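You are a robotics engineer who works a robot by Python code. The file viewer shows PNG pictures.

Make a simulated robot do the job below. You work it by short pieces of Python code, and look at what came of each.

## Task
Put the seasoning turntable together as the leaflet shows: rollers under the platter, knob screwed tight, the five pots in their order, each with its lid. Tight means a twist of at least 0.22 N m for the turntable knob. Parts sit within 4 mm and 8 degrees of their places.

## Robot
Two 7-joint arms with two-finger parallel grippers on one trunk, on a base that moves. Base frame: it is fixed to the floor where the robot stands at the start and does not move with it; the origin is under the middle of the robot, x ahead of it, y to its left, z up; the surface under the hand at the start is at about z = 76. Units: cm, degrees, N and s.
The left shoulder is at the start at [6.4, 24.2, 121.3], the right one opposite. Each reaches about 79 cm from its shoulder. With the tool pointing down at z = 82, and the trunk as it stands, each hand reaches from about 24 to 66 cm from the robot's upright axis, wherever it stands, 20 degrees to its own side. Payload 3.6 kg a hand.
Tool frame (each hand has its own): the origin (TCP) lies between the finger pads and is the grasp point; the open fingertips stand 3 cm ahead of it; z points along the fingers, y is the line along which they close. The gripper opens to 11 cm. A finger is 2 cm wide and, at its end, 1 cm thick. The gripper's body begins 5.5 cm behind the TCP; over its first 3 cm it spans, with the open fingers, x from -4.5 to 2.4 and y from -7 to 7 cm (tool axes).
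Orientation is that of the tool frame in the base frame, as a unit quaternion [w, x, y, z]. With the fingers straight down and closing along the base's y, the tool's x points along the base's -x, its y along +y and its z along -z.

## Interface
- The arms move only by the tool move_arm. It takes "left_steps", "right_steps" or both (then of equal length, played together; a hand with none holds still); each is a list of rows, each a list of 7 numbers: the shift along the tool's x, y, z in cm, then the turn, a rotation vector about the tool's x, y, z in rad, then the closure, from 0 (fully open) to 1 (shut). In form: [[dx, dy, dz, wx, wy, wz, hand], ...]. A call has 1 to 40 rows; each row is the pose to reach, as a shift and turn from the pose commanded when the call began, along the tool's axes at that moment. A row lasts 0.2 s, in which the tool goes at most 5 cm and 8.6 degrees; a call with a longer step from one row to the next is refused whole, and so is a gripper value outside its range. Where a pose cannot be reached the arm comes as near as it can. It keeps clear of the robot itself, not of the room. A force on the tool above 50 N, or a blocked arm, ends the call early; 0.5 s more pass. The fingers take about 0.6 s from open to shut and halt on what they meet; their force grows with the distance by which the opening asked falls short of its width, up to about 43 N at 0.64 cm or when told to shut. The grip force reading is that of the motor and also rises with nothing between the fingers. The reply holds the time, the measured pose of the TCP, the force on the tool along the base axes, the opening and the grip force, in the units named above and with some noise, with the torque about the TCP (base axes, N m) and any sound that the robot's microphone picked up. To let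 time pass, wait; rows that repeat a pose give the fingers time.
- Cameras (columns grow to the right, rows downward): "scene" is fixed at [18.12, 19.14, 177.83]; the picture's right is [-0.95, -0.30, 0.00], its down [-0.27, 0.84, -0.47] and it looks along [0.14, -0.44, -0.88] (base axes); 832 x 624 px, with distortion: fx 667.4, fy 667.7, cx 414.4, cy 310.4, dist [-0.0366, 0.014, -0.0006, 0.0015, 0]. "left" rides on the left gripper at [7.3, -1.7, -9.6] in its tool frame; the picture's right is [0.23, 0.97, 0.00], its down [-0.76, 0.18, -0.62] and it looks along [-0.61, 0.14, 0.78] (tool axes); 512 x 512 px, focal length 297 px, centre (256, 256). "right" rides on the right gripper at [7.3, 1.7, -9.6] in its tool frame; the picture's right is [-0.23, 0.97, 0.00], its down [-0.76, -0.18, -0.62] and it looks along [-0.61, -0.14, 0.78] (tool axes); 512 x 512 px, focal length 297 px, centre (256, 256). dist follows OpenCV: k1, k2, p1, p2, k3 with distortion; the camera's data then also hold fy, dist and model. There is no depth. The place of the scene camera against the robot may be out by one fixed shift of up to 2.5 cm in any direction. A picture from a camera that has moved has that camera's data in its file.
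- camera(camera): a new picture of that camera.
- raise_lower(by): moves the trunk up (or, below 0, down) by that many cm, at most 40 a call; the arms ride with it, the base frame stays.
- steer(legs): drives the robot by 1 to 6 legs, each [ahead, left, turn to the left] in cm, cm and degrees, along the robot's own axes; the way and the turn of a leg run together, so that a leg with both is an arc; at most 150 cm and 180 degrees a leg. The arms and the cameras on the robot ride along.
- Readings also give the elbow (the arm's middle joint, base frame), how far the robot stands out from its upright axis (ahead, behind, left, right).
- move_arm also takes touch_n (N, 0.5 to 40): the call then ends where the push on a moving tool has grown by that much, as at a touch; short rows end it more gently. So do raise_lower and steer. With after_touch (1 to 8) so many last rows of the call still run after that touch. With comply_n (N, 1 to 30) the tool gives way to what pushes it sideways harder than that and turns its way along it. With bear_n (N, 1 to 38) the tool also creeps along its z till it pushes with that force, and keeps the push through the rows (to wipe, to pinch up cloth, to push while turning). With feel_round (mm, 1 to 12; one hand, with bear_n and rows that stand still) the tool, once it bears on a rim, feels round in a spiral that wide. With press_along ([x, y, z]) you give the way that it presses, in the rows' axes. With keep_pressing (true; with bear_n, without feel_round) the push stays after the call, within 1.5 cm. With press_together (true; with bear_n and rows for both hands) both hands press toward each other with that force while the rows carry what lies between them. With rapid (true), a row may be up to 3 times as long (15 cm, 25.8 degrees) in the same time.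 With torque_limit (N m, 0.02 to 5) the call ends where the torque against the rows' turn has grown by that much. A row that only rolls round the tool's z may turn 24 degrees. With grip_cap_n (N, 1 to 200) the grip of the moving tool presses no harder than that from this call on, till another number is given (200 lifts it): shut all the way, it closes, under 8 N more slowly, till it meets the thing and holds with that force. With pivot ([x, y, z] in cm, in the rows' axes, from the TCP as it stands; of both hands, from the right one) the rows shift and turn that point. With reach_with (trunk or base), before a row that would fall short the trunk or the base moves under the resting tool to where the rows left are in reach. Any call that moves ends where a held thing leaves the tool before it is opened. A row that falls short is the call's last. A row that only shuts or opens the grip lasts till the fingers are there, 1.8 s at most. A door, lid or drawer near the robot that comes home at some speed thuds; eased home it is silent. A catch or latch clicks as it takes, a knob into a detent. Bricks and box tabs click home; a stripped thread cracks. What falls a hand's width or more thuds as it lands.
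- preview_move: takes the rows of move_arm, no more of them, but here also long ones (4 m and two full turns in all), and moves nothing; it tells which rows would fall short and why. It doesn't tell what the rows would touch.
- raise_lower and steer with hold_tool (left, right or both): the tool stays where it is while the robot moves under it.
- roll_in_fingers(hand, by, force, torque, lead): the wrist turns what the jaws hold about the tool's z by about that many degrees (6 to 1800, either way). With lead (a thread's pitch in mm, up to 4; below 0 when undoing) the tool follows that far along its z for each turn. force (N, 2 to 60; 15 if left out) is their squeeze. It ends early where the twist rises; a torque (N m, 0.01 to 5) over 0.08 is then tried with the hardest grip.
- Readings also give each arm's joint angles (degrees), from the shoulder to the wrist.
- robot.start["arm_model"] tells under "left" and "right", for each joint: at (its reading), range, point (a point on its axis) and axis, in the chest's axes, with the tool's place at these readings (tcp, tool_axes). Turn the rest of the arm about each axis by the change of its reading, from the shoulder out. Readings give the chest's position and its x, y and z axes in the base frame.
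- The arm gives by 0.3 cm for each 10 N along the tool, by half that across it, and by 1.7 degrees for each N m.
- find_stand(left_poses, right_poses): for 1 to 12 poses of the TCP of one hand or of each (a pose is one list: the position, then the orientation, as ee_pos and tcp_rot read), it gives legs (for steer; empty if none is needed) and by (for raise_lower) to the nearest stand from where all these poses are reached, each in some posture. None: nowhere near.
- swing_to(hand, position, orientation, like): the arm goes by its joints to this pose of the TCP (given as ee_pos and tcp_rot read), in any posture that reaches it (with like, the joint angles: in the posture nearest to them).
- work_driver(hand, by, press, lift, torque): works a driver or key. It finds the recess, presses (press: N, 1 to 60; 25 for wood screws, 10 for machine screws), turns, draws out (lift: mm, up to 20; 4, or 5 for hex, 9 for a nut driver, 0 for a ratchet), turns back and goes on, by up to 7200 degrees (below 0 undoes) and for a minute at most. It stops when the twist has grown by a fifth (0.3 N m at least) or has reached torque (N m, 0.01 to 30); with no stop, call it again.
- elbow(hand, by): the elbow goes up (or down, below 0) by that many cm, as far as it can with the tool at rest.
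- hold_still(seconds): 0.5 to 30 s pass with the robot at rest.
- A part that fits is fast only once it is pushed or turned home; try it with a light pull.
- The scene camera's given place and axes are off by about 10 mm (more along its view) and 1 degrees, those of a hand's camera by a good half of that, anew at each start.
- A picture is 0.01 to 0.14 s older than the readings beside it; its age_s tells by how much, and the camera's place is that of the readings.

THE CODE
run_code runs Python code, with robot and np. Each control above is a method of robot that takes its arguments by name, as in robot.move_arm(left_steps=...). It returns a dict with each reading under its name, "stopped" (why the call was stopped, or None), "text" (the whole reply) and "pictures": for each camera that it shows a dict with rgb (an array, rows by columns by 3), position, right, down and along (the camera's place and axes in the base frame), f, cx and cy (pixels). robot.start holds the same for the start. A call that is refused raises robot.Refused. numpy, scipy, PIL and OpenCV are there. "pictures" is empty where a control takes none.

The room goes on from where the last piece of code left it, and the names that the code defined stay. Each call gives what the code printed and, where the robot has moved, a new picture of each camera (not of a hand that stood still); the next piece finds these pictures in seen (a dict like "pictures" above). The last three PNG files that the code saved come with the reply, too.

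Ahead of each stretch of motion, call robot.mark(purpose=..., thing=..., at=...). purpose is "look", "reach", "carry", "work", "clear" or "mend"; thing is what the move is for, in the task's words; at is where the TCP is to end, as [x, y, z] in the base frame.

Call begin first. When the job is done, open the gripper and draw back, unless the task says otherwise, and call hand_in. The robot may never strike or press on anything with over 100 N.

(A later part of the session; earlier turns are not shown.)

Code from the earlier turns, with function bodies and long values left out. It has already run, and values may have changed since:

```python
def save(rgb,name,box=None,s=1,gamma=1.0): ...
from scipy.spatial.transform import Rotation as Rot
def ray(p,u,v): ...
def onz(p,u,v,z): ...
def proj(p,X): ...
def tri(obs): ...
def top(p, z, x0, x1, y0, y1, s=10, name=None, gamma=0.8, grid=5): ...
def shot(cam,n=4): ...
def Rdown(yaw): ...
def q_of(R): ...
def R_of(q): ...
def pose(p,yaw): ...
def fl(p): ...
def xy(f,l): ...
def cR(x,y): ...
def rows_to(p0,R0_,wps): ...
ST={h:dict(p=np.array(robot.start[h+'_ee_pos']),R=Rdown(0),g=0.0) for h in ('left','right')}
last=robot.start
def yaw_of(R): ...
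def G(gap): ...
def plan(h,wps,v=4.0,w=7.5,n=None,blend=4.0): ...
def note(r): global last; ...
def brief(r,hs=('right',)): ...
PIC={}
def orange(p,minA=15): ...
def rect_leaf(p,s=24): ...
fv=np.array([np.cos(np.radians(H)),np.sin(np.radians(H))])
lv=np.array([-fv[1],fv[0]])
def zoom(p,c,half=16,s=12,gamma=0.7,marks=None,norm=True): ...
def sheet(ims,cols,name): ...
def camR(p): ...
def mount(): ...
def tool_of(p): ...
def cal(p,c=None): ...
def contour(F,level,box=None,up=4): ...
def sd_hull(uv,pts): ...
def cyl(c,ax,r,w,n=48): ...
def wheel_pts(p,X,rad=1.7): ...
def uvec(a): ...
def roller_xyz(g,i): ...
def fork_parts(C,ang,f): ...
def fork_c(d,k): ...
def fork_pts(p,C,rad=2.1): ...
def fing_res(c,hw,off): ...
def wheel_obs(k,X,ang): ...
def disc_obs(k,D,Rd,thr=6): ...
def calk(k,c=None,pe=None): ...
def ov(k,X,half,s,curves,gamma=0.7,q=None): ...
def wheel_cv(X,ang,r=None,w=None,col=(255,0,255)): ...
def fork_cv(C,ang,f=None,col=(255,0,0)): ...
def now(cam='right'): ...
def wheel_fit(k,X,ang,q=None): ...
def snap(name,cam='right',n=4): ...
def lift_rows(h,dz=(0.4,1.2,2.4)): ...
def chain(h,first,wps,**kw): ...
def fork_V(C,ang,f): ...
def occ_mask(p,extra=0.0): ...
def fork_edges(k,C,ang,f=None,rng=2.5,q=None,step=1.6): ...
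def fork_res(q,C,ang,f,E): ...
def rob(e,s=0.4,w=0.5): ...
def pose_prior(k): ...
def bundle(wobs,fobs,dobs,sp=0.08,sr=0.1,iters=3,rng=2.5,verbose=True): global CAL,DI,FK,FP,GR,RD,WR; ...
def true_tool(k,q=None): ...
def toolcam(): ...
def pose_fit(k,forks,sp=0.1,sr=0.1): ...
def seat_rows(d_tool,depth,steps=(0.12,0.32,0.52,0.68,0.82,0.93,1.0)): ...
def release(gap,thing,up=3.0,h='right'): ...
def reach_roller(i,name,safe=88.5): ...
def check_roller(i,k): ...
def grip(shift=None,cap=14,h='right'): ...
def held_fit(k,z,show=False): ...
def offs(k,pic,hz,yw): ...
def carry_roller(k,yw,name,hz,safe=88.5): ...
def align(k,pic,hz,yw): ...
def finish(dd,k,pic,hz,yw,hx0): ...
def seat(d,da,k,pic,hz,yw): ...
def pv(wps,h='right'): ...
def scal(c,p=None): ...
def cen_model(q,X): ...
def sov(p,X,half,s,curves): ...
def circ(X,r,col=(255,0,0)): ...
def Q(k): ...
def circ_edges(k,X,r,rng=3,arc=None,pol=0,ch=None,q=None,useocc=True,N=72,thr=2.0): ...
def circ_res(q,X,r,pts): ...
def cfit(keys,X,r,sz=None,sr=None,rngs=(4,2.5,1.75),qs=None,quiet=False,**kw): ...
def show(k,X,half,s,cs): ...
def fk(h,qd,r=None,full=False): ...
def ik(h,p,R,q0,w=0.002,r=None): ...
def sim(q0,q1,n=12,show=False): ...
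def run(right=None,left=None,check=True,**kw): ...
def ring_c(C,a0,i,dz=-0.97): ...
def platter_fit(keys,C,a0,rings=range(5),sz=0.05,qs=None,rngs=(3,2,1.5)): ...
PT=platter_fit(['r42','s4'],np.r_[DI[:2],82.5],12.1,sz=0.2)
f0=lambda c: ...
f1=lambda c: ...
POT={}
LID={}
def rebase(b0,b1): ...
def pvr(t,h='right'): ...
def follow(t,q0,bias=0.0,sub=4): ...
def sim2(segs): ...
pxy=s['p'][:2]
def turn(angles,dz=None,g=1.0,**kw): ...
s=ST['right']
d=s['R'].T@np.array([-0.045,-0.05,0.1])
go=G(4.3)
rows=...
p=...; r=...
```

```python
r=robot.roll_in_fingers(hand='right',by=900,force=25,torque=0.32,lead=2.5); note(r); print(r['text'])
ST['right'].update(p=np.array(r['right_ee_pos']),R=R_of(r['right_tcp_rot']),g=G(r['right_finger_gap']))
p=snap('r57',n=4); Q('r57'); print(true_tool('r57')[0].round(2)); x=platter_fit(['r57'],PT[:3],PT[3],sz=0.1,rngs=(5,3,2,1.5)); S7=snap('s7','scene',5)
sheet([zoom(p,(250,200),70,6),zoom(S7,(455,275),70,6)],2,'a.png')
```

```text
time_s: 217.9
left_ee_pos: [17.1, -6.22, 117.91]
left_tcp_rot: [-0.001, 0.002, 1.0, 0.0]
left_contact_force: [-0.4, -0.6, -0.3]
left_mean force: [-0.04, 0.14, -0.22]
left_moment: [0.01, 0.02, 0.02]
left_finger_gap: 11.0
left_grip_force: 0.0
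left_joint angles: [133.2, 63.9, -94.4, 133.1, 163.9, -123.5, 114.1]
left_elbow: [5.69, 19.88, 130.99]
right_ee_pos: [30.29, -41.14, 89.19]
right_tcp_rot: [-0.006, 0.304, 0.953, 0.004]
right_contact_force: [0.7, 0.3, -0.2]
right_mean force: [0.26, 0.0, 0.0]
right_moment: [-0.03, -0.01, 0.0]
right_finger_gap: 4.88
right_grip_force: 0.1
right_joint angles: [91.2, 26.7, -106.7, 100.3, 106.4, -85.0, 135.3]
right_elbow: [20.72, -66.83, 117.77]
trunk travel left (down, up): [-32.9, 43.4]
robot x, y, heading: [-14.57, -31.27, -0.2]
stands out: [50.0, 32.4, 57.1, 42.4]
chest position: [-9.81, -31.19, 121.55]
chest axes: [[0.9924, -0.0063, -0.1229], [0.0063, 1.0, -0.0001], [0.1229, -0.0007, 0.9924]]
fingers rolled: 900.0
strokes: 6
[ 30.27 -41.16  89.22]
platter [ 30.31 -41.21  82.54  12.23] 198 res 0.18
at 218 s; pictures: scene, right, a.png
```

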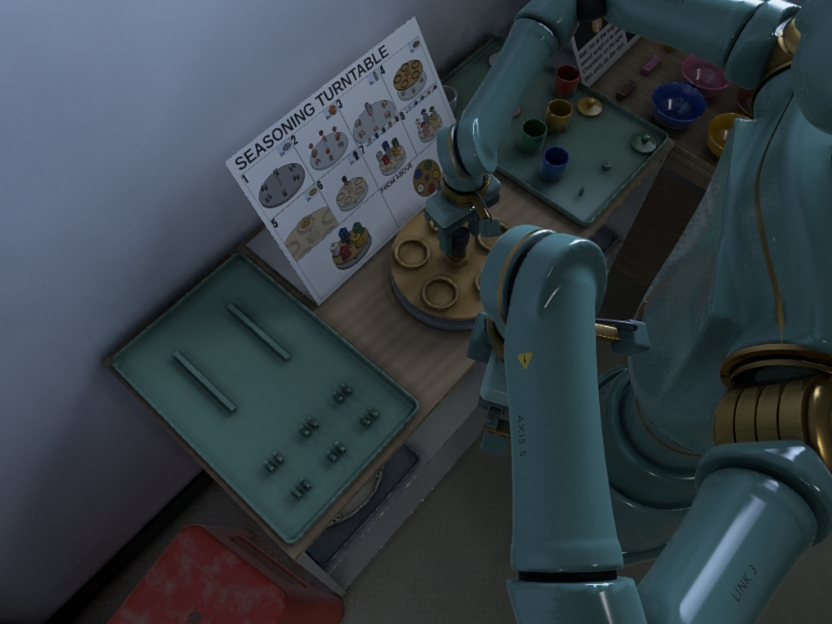

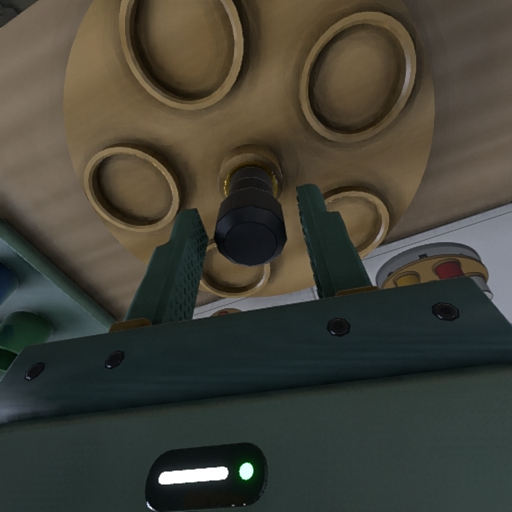

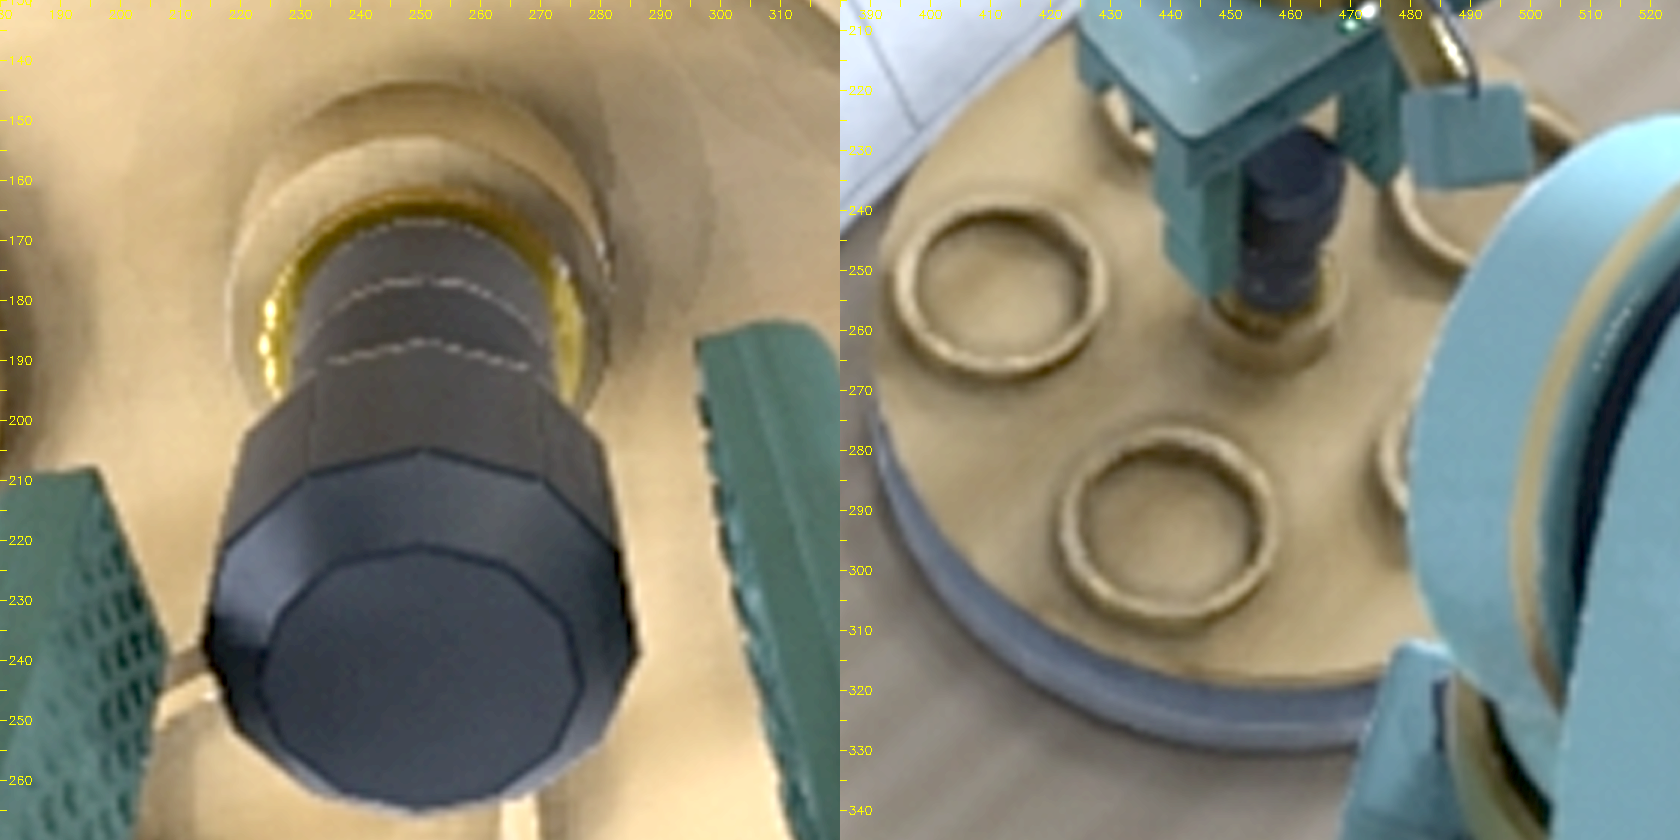

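```python
r=robot.roll_in_fingers(hand='right',by=750,force=25,torque=0.32,lead=1.25); note(r); brief(r)
ST['right'].update(p=np.array(r['right_ee_pos']),R=R_of(r['right_tcp_rot']),g=G(r['right_finger_gap'])); print(r['right_joint angles'],{k:v for k,v in r.items() if k not in ('text','pictures') and not k.startswith(('left','right','chest'))})
p=snap('r58',n=4); Q('r58'); print(true_tool('r58')[0].round(2)); x=platter_fit(['r58'],PT[:3],PT[3],sz=0.1,rngs=(5,3,2,1.5)); S7=snap('s8','scene',5)
sheet([zoom(p,(250,200),70,6),zoom(S7,(455,275),70,6)],2,'a.png')
```

```text
right t 240.5 p [30.36, -41.12, 89.33] cmd [ 30.29 -41.14  89.19] yaw 152.5 zax [-0.009  0.013] F [0.0, -0.1, -0.2] M [0.01, 0.02, 0.03] gap 4.88 gf 0.0 stop: the twist at the wrist rose to the torque asked for
  | fingers rolled: 47.0 / strokes: 2 / stopped: the twist at the wrist rose to the torque asked for
[78.9, 28.4, -90.9, 100.4, 103.9, -99.9, -49.2] {'stopped': 'the twist at the wrist rose to the torque asked for', 'time_s': 240.5, 'trunk travel left (down, up)': [-32.9, 43.4], 'robot x, y, heading': [-14.56, -31.27, -0.2], 'stands out': [53.1, 32.4, 57.1, 42.4], 'fingers rolled': 47.0, 'strokes': 2}
[ 30.39 -41.14  89.3 ]
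platter [ 30.33 -41.15  82.58  12.42] 199 res 0.21
at 241 s; pictures: scene, right, a.png
```

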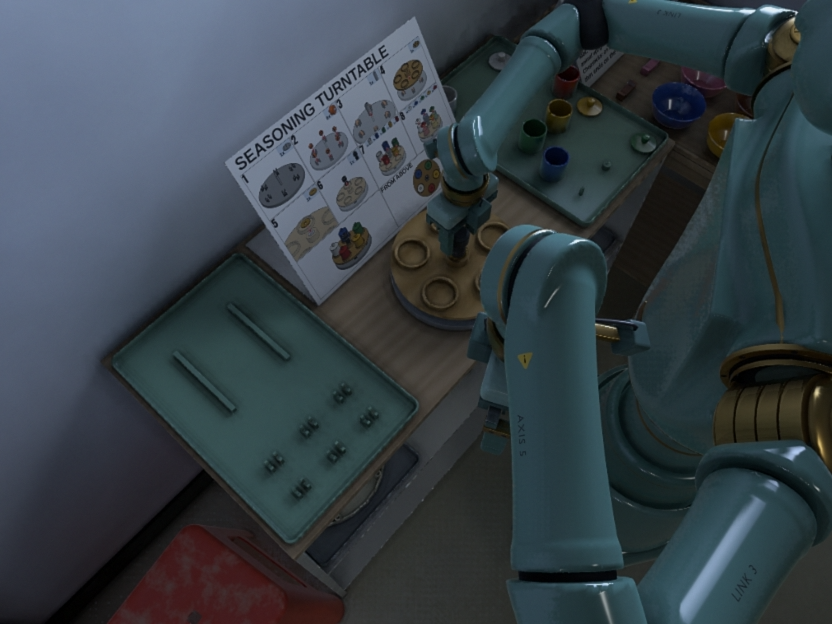

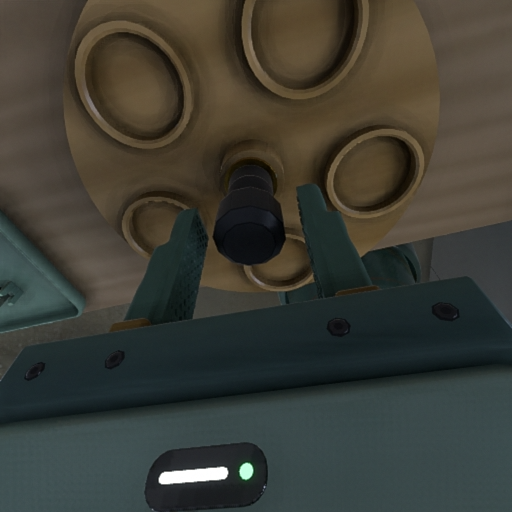

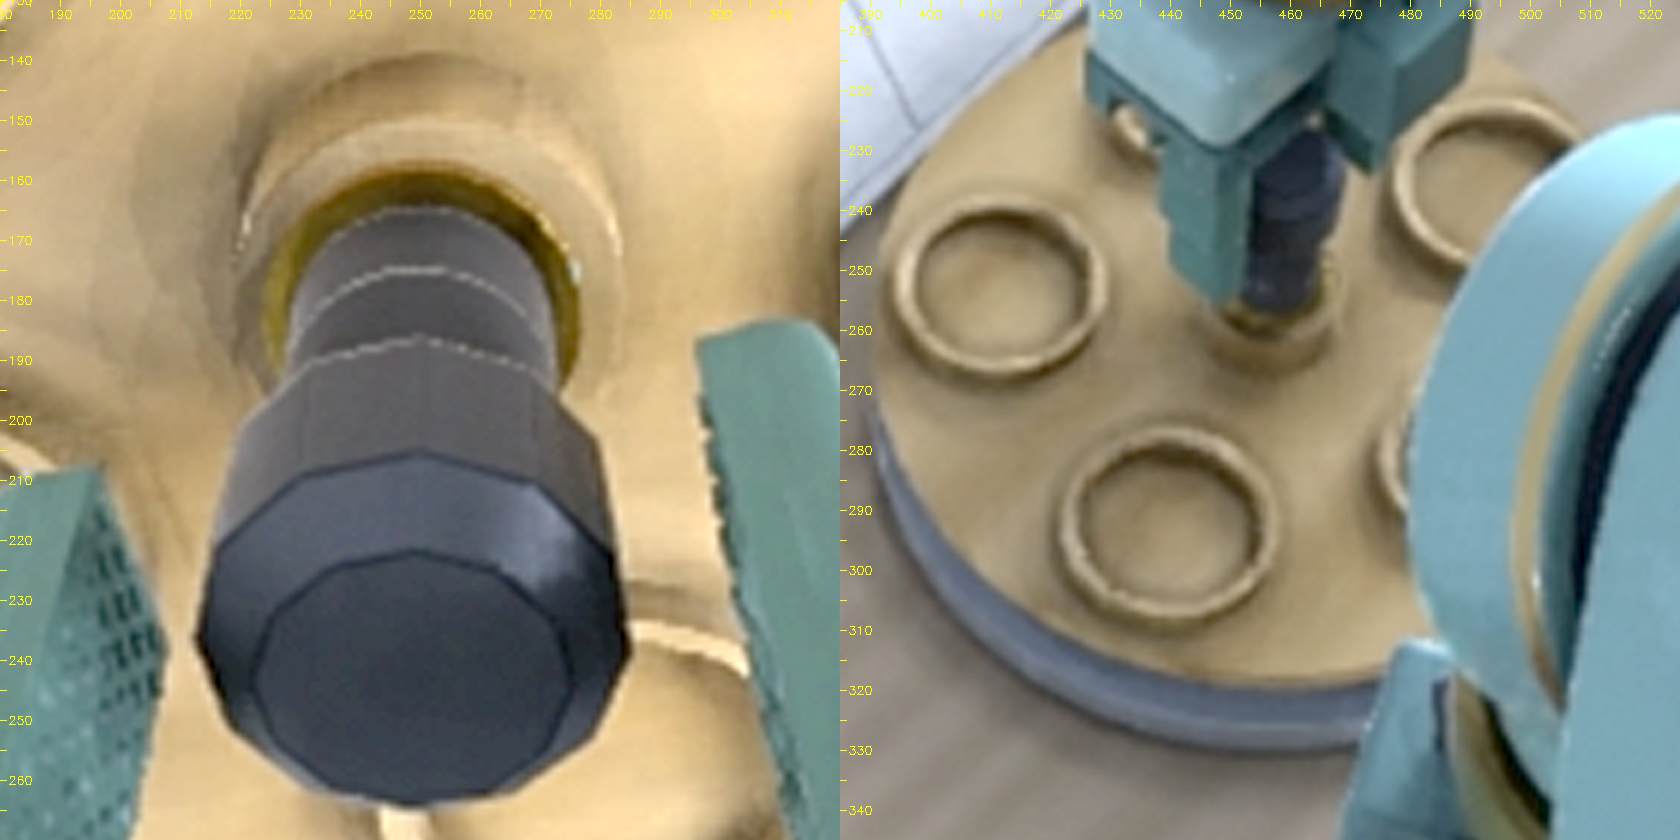

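```python
PT=np.array([30.33,-41.16,82.55,12.3])
wp=cfit(['r0','s1'],np.array([42.7,-76.6,81.4]),2.48,sz=0.1,sr=0.02,pol=-1,rngs=(5,3,2)); print(fl(wp))
# leaflet's right edge: lines in r0 and in the scene
def plane(q,a,b):
    d=ray(q,[a[0],b[0]],[a[1],b[1]]); n=np.cross(d[0],d[1]); return n/np.linalg.norm(n),q['position']
for nm,uv in (('top right',(415.3,16.5)),('bottom right',(471.8,163.5))):
    n,o=plane(Q('r0'),(72,160),(15,298)); d=ray(Q('s1'),*uv)[0]; o2=Q('s1')['position']; X=o2+d*((o-o2)@n)/(d@n); print(nm,X.round(1),fl(X))
def body_cv(tp,tR,col=(255,0,0)):
    out=[]
    for z in (-5.5,-8.5): out.append((np.array([(-4.5,-7,z),(2.4,-7,z),(2.4,7,z),(-4.5,7,z)])@tR.T+tp,col))
    for z,r_ in ((-13,4.5),(-19,5)): out.append((cyl(np.array([0,0,z*1.]),[0,0,1],r_,0)[:48]@tR.T+tp,(255,255,0)))
    return out
ims=[]
for ks,kr in (('s8','r58'),('s4','r42'),('s1','r1'),('s2','r30')):
    tp,tR=true_tool(kr); ims.append(ov(ks,tp+[0,0,10],70,4,body_cv(tp,tR),q=Q(ks)))
sheet(ims,2,'a.png')
sheet([show('r0',wp,60,6,[wp,np.r_[wp[:2],76.3,2.48]]),show('s1',wp,60,6,[wp,np.r_[wp[:2],76.3,2.48]])],2,'b.png')
```

```text
circle [ 42.835 -76.839  81.386   2.489] [('r0', 61, 0.37), ('s1', 49, 0.24)]
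[ 70.4 -52.8]
top right [ 47.5 -71.8 102.2] [ 72.6 -46.3]
bottom right [ 33.9 -65.3  76.8] [ 57.5 -45.9]
at 241 s; pictures: a.png, b.png
```

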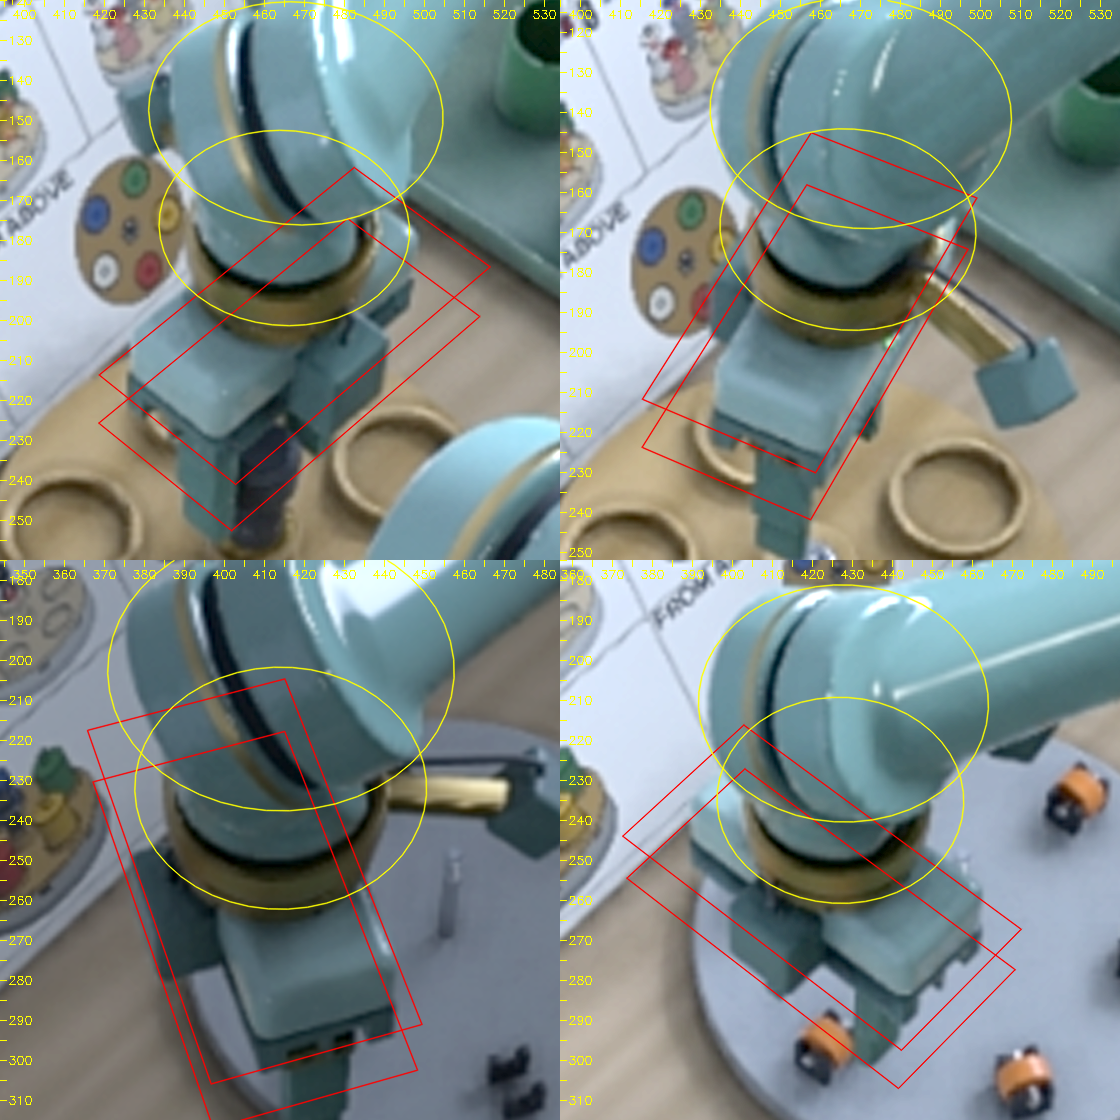

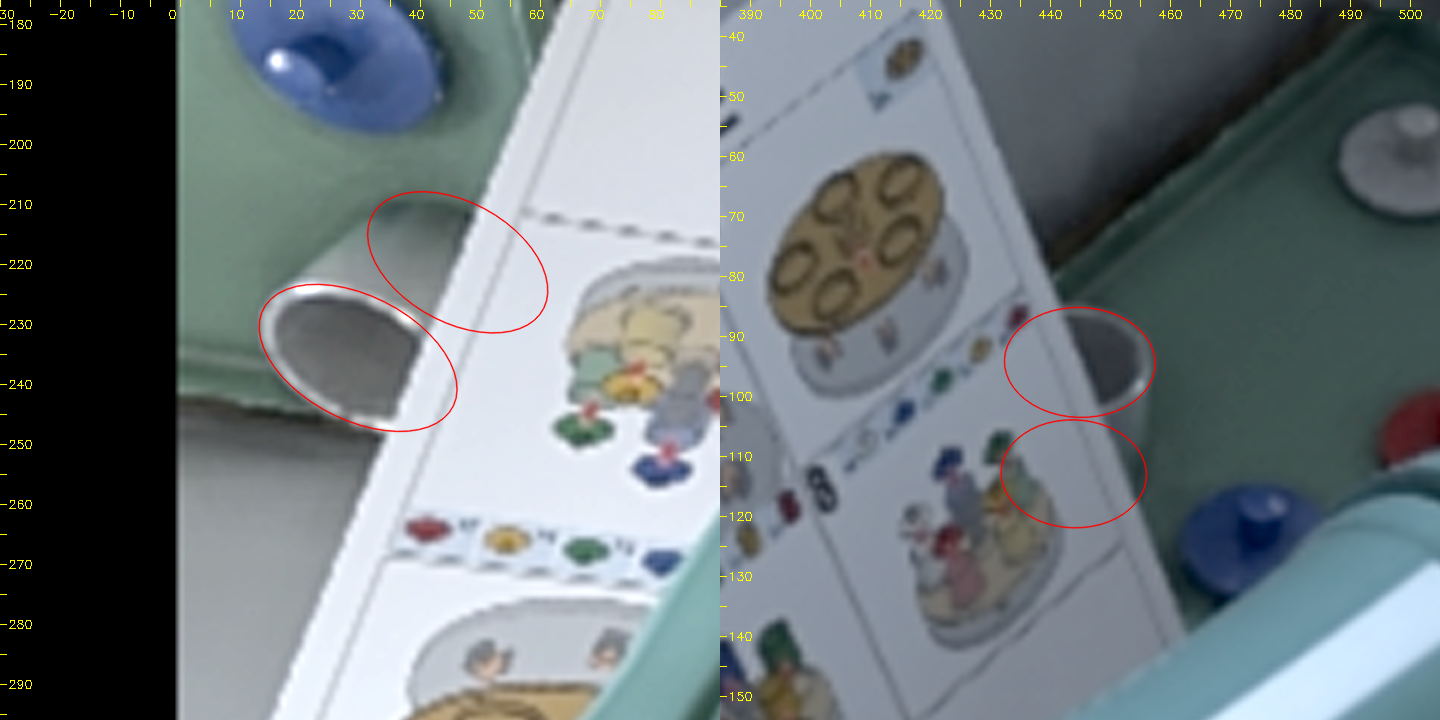

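```python
POT['white']=wp[:3].copy()
def Rt(yaw,tilt=0): return Rdown(yaw)@Rot.from_euler('y',-tilt,degrees=True).as_matrix()
def hand_pts(gap):
    P_=[(x,y,z,0) for x in (-2.4,0,2.4) for y in (-6.5,-3,0,3,6.5) for z in (-5.5,-8,-10.5)]+[(-4.6,y,z,0) for y in (-2.5,2.5) for z in (-5.5,-8.5,-11)]
    P_+=[(x,sy*(gap/2+t),z,0) for x in (-1,1) for sy in (-1,1) for z,t in ((3,0),(3,1),(1,1.3),(0.8,1.9),(-2,2.0),(-5,2.2))]
    P_+=[(0,0,-13,4.2),(0,0,-16,4.2),(0,0,-19,5.3),(7.8,1.8,-10.3,2.8)]
    return np.array(P_,float)
def leaf_d(X):
    f=X[:,:2]@fv; l=X[:,:2]@lv; z=X[:,2]
    # solid wedge behind the sheet
    n=(57.3+0.55*(z-75.7)-f)*0.877; dl=np.maximum(-46.8-l,l+4.5); dz=z-103.5
    D=np.stack([n,dl,dz],1); return np.where((D>0).any(1),np.linalg.norm(np.clip(D,0,None),axis=1),D.max(1))
OBST={}
def set_obst():
    OBST.clear(); OBST['knob']=(PT[:2],1.7,88.9); OBST['platter']=(PT[:2],11.5,81.7)
    for n,c in POT.items(): OBST['pot '+n]=(c[:2],2.55,c[2])
    for n,c in LID.items(): OBST['lid '+n]=(c[:2],2.7,c[2]+0.5); OBST['lidknob '+n]=(c[:2],0.9,c[2]+2.3)
def clear(t,skip=(),held=None,gap=None,q0=None,start=None):
    set_obst(); o=follow(t,last['right_joint angles'] if q0 is None else q0,sub=2); worst={}
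    for (p,R,g),qq in zip(t,o):
        Hp=hand_pts(gap if gap is not None else 11*(1-g)); X=Hp[:,:3]@R.T+p; rad=Hp[:,3]
        _,_,J=fk('right',qq[:7],full=True); A=np.array([J[3]+(J[5]-J[3])*a for a in np.linspace(0,1,8)]); X=np.r_[X,A]; rad=np.r_[rad,5.8,[4.8]*7]
        if held is not None: X=np.r_[X,held@R.T+p]; rad=np.r_[rad,np.zeros(len(held))]
        d={'leaflet':(leaf_d(X)-rad).min(),'wall':(79.3-X[:,:2]@fv-rad).min()}
        f=X[:,:2]@fv; l=X[:,:2]@lv; d['card']=(np.linalg.norm(np.clip(np.stack([48-f,l+80.5,X[:,2]-103],1),0,None),axis=1)-rad).min()
        for n,(c,r_,z) in OBST.items():
            if any(n.endswith(s) for s in skip): continue
            a=np.hypot(*(X[:,:2]-c).T)-r_; b=X[:,2]-z; d[n]=(np.where((a>0)|(b>0),np.hypot(np.clip(a,0,None),np.clip(b,0,None)),np.maximum(a,b))-rad).min()
        for n,v in d.items(): worst[n]=min(worst.get(n,99),v)
    print(len(t),'rows; end',o[-1,:7].round(0),'max j2 %.0f min j1 %.0f err %.2f'%(o[:,1].max(),o[:,0].min(),o[:,7].max()),{n:round(float(v),1) for n,v in worst.items() if v<4})
    return o,min(worst.values())
ERR=np.array([0.0,0.0,0.0])
ST['right'].update(p=np.array([30.36,-41.13,89.3]))
Rw=Rt(58,15); GP=np.array([0,0,2.0]); gw=np.r_[POT['white'][:2],80.1]-Rw@GP; print(gw)
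s=ST['right']; first=[(s['p']+[0,0,z],s['R'],s['g']) for z in (0.8,2.4,4.5)]
t=chain('right',first,[(s['p']+[0,-2,6],145,G(6.0)),(np.r_[xy(53,-56),93],Rt(75,8),G(6.6)),(gw+[-1.2,-1.2,7],Rw,None),(gw+[0,0,5],Rw,None)],blend=4)
o,w_=clear(t,skip=('knob',)); 
t2=chain('right',t,[(gw,Rw,None)]); o,w_=clear(t2,skip=('knob','pot white')); print(pvr(t))
```

```text
[ 42.5609434  -77.27839104  82.03185165]
20 rows; end [ 76.  51. -85.  50. 123. -78. -42.] max j2 79 min j1 76 err 0.01 {'leaflet': 3.1, 'wall': 2.4, 'pot white': 2.6}
23 rows; end [ 71.  45. -84.  40. 124. -74. -50.] max j2 79 min j1 71 err 0.01 {'leaflet': 3.1, 'wall': 2.4, 'lid blue': 1.4, 'lidknob blue': 2.0}
every row is in reach
at 241 s; pictures: scene
```

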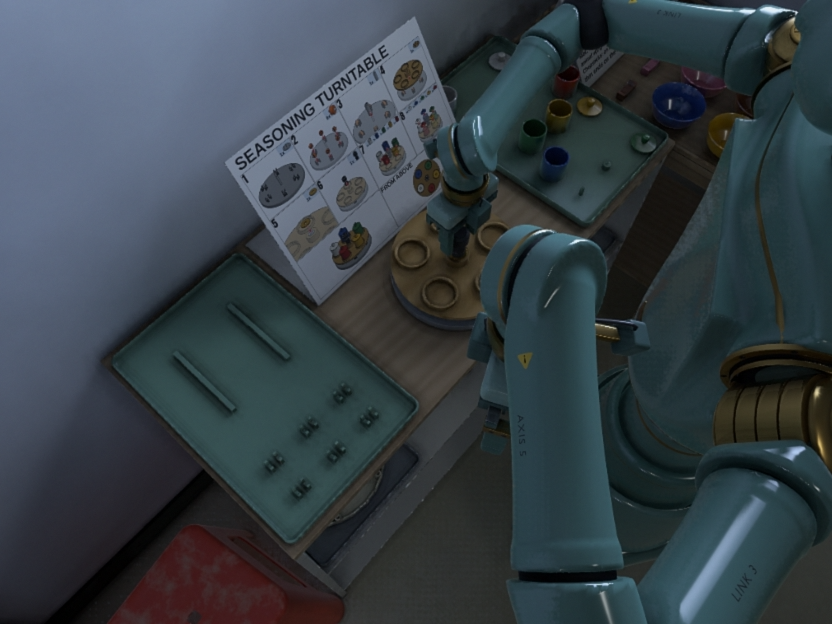

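```python
robot.mark(purpose='clear',thing='knob',at=list(map(float,first[-1][0])))
r=run(first)
robot.mark(purpose='reach',thing='white pot',at=list(map(float,gw)))
r=run(t[3:]); p=snap('r59',n=6); Q('r59'); tp,tR=true_tool('r59'); print((tp-ST['right']['p']).round(2))
c=cfit(['r59'],POT['white'],2.48,sz=0.05,sr=0.05,pol=-1,rngs=(6,3,2))
sheet([show('r59',c,100,4,[c,np.r_[c[:2],76.3,c[3]]])],1,'a.png')
```

```text
right t 241.6 p [30.53, -41.17, 93.83] cmd [ 30.36 -41.13  93.8 ] yaw 152.5 zax [-0.009  0.013] F [0.2, 0.6, -0.1] M [0.01, 0.03, 0.01] gap 4.88 gf 0.0 stop: None
  | right joints allow a turn about the tool's z of: [250.0, -130.0]
   joints [84.7, 29.3, -90.2, 103.3, 111.1, -103.6, -46.1] elbow [19.85, -68.06, 115.27]
right t 245.4 p [42.55, -77.37, 87.14] cmd [ 42.56 -77.28  87.03] yaw 58.1 zax [0.141 0.219] F [0.4, -0.3, 0.3] M [0.0, -0.01, 0.03] gap 6.51 gf 0.1 stop: None
  | right joints allow a turn about the tool's z of: [230.0, -130.0]
   joints [76.0, 51.2, -83.9, 50.5, 122.7, -78.2, -42.0] elbow [12.33, -77.87, 113.82]
[-0.08 -0.02  0.09]
circle [ 42.973 -77.167  81.382   2.458] [('r59', 72, 0.16)]
at 245 s; pictures: scene, right, a.png
```

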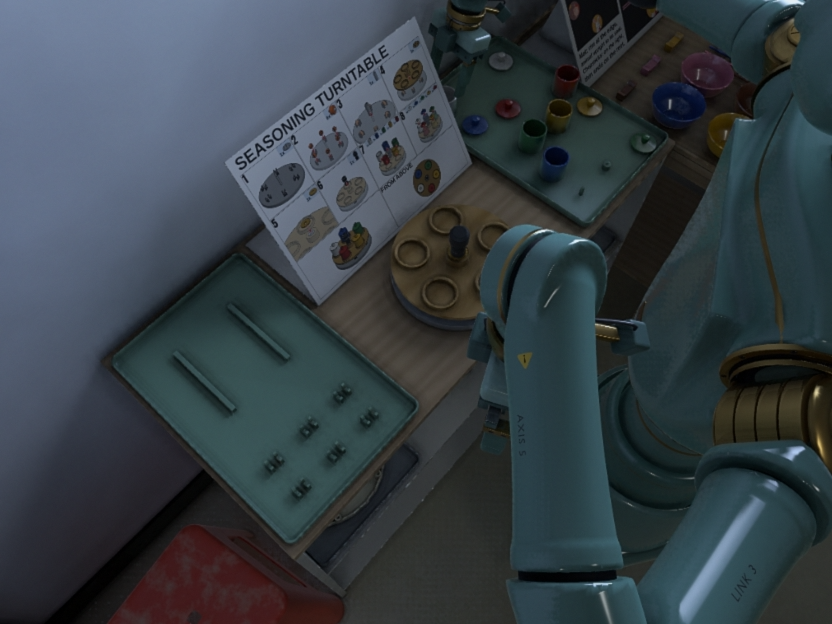

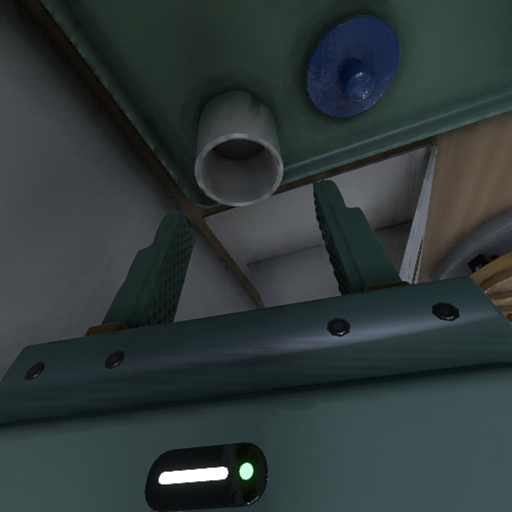

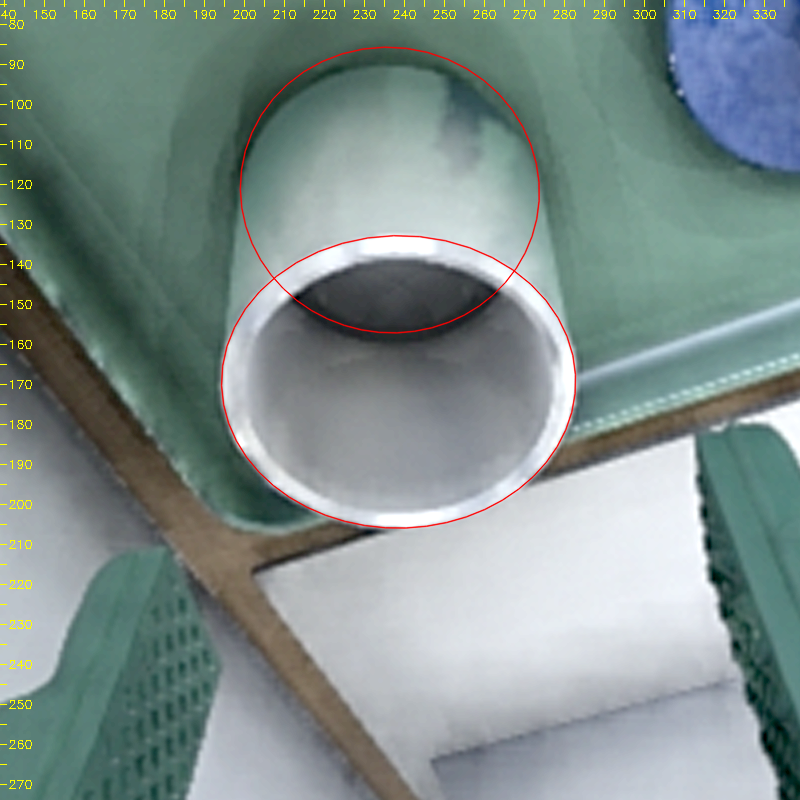

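```python
print('table back edge',fl(onz(Q('r59'),100,120,75.8)),fl(onz(Q('r59'),20,22,75.8)))
POT['white']=c[:3].copy(); gw=np.r_[POT['white'][:2],80.1]-Rw@GP-0.5*(tp-ST['right']['p'])
def down_to(g,R=None,v=2.0):
    t=plan('right',[(g+[0,0,1.4],R,None)],v=v); return t+[(g+[0,0,z],t[-1][1],t[-1][2]) for z in (0.5,0)]
r=run(down_to(gw)); 
def pot_in_tool(k,n,show_=True):
    p=snap(k,n=5); Q(k); tp,tR=true_tool(k)
    c=cfit([k],POT[n],2.46,sz=0.1,sr=0.02,pol=-1,rngs=(6,3,2),arc=(0,180)); w=tR.T@(c[:3]-tp); print('rim in tool',w.round(3),'true-cmd',(tp-ST['right']['p']).round(2))
    return w,c,show(k,c,100,4,[c,np.r_[c[:2],76.3,c[3]]])
w,c,im=pot_in_tool('r60','white'); sheet([im],1,'a.png')
```

```text
table back edge [ 78.8 -56.5] [ 78.7 -62. ]
right t 246.6 p [42.82, -77.57, 81.99] cmd [ 42.74 -77.59  81.99] yaw 58.1 zax [0.141 0.219] F [0.2, -1.0, -0.2] M [0.02, 0.03, 0.0] gap 6.51 gf 0.0 stop: None
  | right joints allow a turn about the tool's z of: [230.0, -120.0]
   joints [70.6, 43.9, -81.2, 36.8, 122.9, -74.8, -51.7] elbow [13.68, -74.99, 110.84]
circle [ 42.996 -77.17   81.291   2.447] [('r60', 49, 0.2)]
rim in tool [-0.182  0.109  0.779] true-cmd [0.15 0.05 0.01]
at 247 s; pictures: scene, right, a.png
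```

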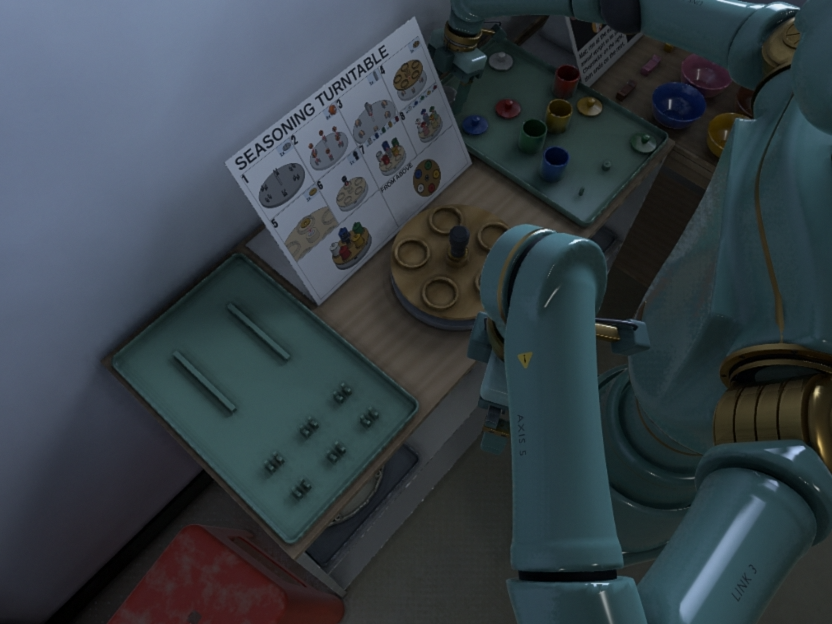

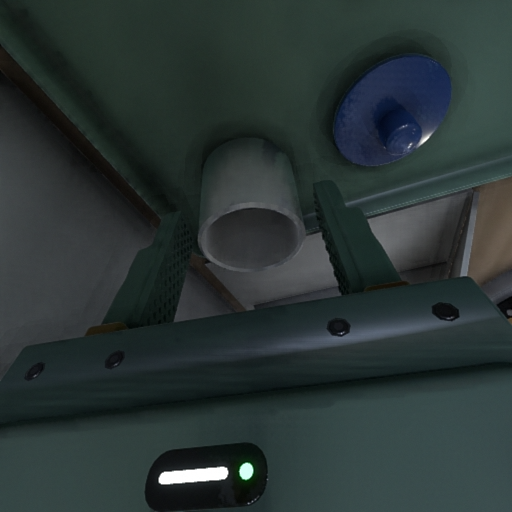

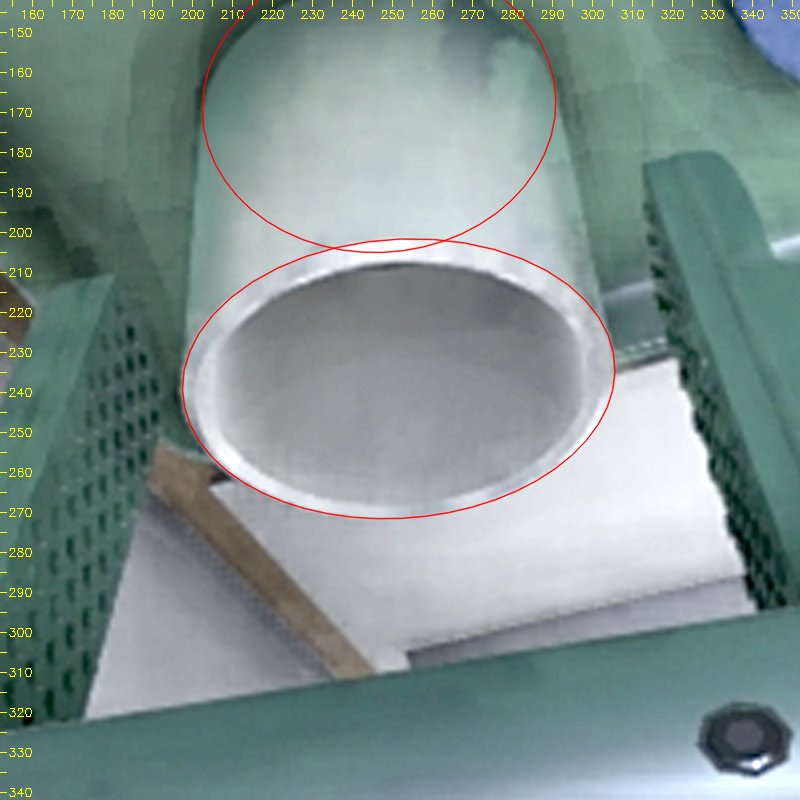

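```python
RING=dict(blue=0,white=1,red=2,yellow=3,green=4); PH=5.0
def ringxy(n,P_=None):
    P_=PT if P_ is None else P_; return P_[:2]+7.8*uvec(P_[3]+72*RING[n])[:2]
def held_pts(w,ax,r_,h):
    return np.r_[cyl(w+ax*h,ax,r_,0,12)[:12],cyl(w,ax,r_,0,12)[:12]]
r=grip(ST['right']['R']@[0,0.08,0],cap=15)
HW=np.array([w[0],0,w[2]]); AX=Rw.T@[0,0,-1.]
Rp=Rt(45,15); g=np.r_[ringxy('white'),82.35+PH]-Rp@HW; p0=ST['right']['p']
t=chain('right',lift_rows('right',(0.4,1.3,2.8)),[(p0+[-1.5,-1,7],None,None),(np.r_[xy(48,-48),95.5],Rp,None),(np.r_[g[:2]+[-0.5,-4],98],Rp,None),(g+[0,0,6],Rp,None),(g+[0,0,1.3],Rp,None)],blend=4); t+=[(g+[0,0,z],t[-1][1],t[-1][2]) for z in (0.45,0.1,0)]
o,w_=clear(t[3:],skip=('pot white','platter'),held=held_pts(HW,AX,2.5,PH),gap=5.0); print(pvr(t))
```

```text
right t 248.3 p [42.9, -77.56, 81.91] cmd [ 42.67 -77.55  81.99] yaw 58.0 zax [0.137 0.219] F [-0.2, 0.8, -0.5] M [0.03, -0.01, -0.02] gap 4.83 gf 12.1 stop: None
  | right joints allow a turn about the tool's z of: [230.0, -120.0]
   joints [70.6, 43.9, -81.1, 36.8, 122.8, -75.0, -51.6] elbow [13.79, -75.1, 110.64]
21 rows; end [ 78.  23. -94. 101.  85. -84.  62.] max j2 79 min j1 75 err 0.01 {'leaflet': 2.8, 'wall': 2.7, 'knob': 2.5, 'lid blue': 4.0}
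every row is in reach
at 248 s; pictures: scene, right
```

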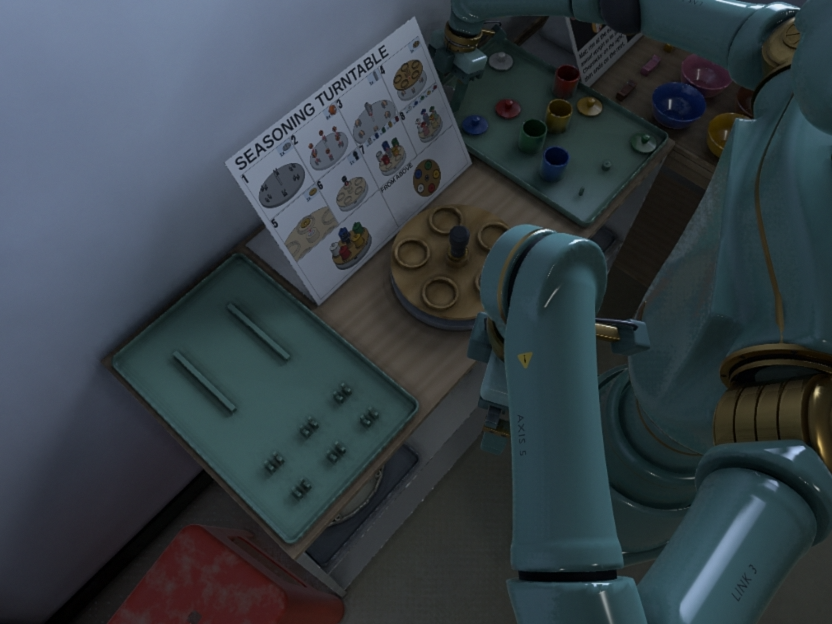

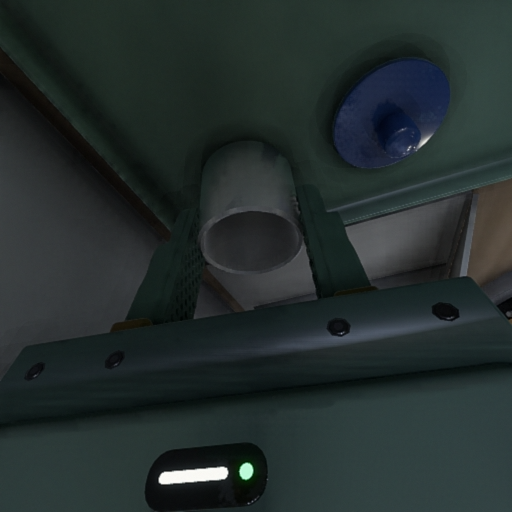

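```python
robot.mark(purpose='carry',thing='white pot',at=list(map(float,g-[0,0,1.5])))
r=run(t)
def pot_align(k,n,HW):
    global PT
    p=snap(k,n=5); Q(k); tp,tR=true_tool(k)
    x=platter_fit([k],PT[:3],PT[3],sz=0.06,rngs=(5,3,2,1.5))
    c=cfit([k],tp+tR@HW,2.45,sz=0.08,sr=0.01,pol=-1,rngs=(6,3,2)); w=tR.T@(c[:3]-tp)
    d=c[:2]-ringxy(n,x); print('rim in tool',w.round(3),'true-cmd',(tp-ST['right']['p']).round(2),'pot-ring',d.round(3),'bottom above floor %.2f'%(c[2]-PH-(x[2]-1.68)))
    rc=np.r_[ringxy(n,x),x[2]-0.97]
    return d,c[2]-PH-(x[2]-1.68),x,show(k,c+[0,0,-2.5,0],110,4,[c,np.r_[c[:2],c[2]-PH+0.3,2.45],np.r_[rc,3.0],np.r_[rc,2.58]])
d,hgt,x,im=pot_align('r61','white',HW); sheet([im],1,'a.png')
```

```text
right t 253.4 p [30.89, -33.71, 88.18] cmd [ 30.84 -33.67  88.06] yaw 45.1 zax [0.188 0.188] F [0.4, 0.0, -1.2] M [-0.01, 0.0, -0.02] gap 4.8 gf 12.1 stop: None
  | right joints allow a turn about the tool's z of: [110.0, -230.0]
   joints [78.7, 22.6, -95.7, 101.9, 84.4, -81.9, 62.2] elbow [20.06, -64.7, 111.63]
platter [ 30.29 -41.2   82.63  12.14] 68 res 0.19
circle [ 31.16  -33.329  87.519   2.455] [('r61', 41, 0.26)]
rim in tool [-0.304  0.042  0.723] true-cmd [ 0.01 -0.04  0.08] pot-ring [0.077 0.115] bottom above floor 1.57
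at 253 s; pictures: scene, right, a.png
```

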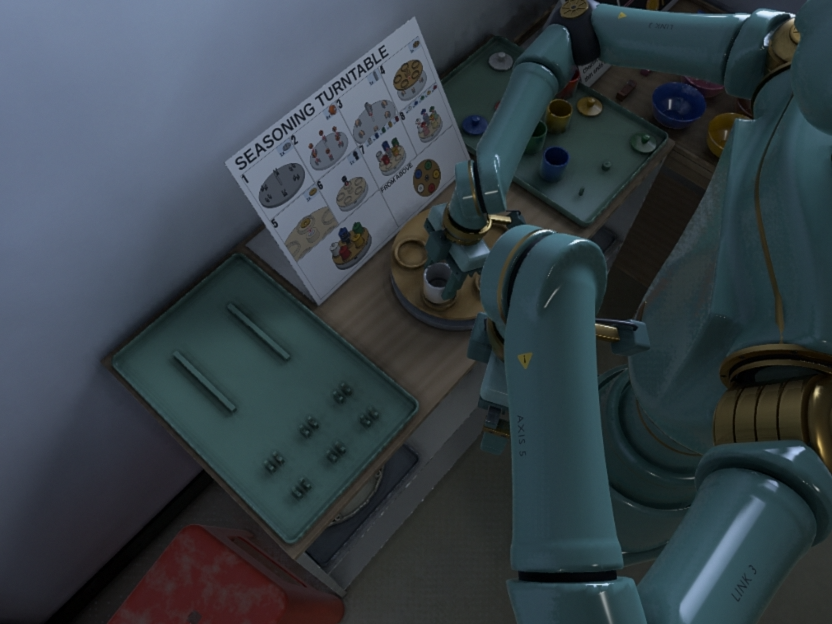

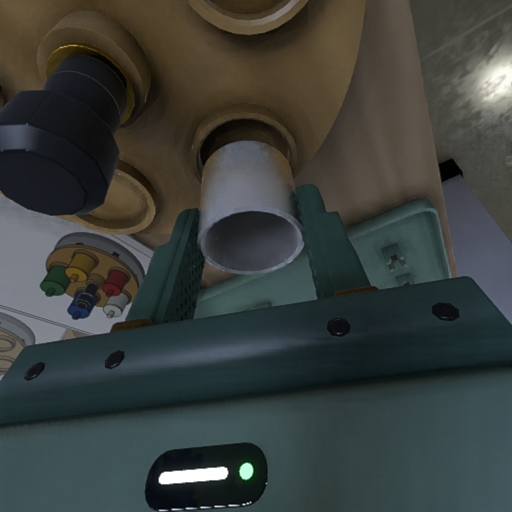

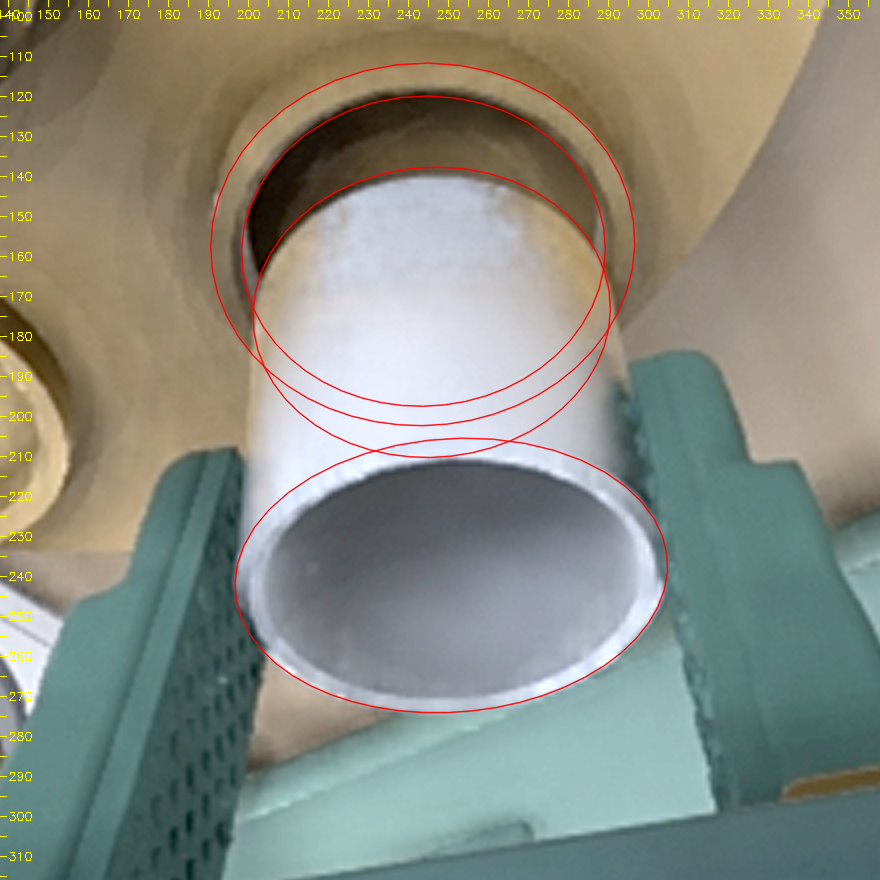

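```python
def set_down(d,hgt,touch=5,extra=0.15):
    s=ST['right']; lat=-np.r_[d,0]; D=hgt+extra
    rows=[(s['p']+lat*min(1,0.7+0.3*i)-[0,0,D*a],s['R'],s['g']) for i,a in enumerate((0.1,0.28,0.46,0.62,0.76,0.87,0.95,1.0))]
    return run(rows,touch_n=touch)
r=set_down(0.85*d,hgt)
d,hgt,x,im=pot_align('r62','white',HW); sheet([im],1,'a.png')
```

```text
right t 255.3 p [30.77, -33.75, 86.4] cmd [ 30.77 -33.76  86.33] yaw 45.1 zax [0.188 0.188] F [1.3, -0.6, -0.4] M [-0.02, 0.06, 0.01] gap 4.8 gf 11.7 stop: None
  | right joints allow a turn about the tool's z of: [110.0, -230.0]
   joints [76.8, 22.3, -96.2, 100.4, 82.1, -80.3, 61.0] elbow [20.09, -64.67, 110.6]
platter [ 30.36 -41.1   82.59  11.17] 64 res 0.24
circle [ 31.169 -33.435  85.767   2.455] [('r62', 42, 0.14)]
rim in tool [-0.301  0.037  0.725] true-cmd [ 0.08 -0.04  0.05] pot-ring [-0.117 -0.084] bottom above floor -0.14
at 255 s; pictures: scene, right, a.png
```

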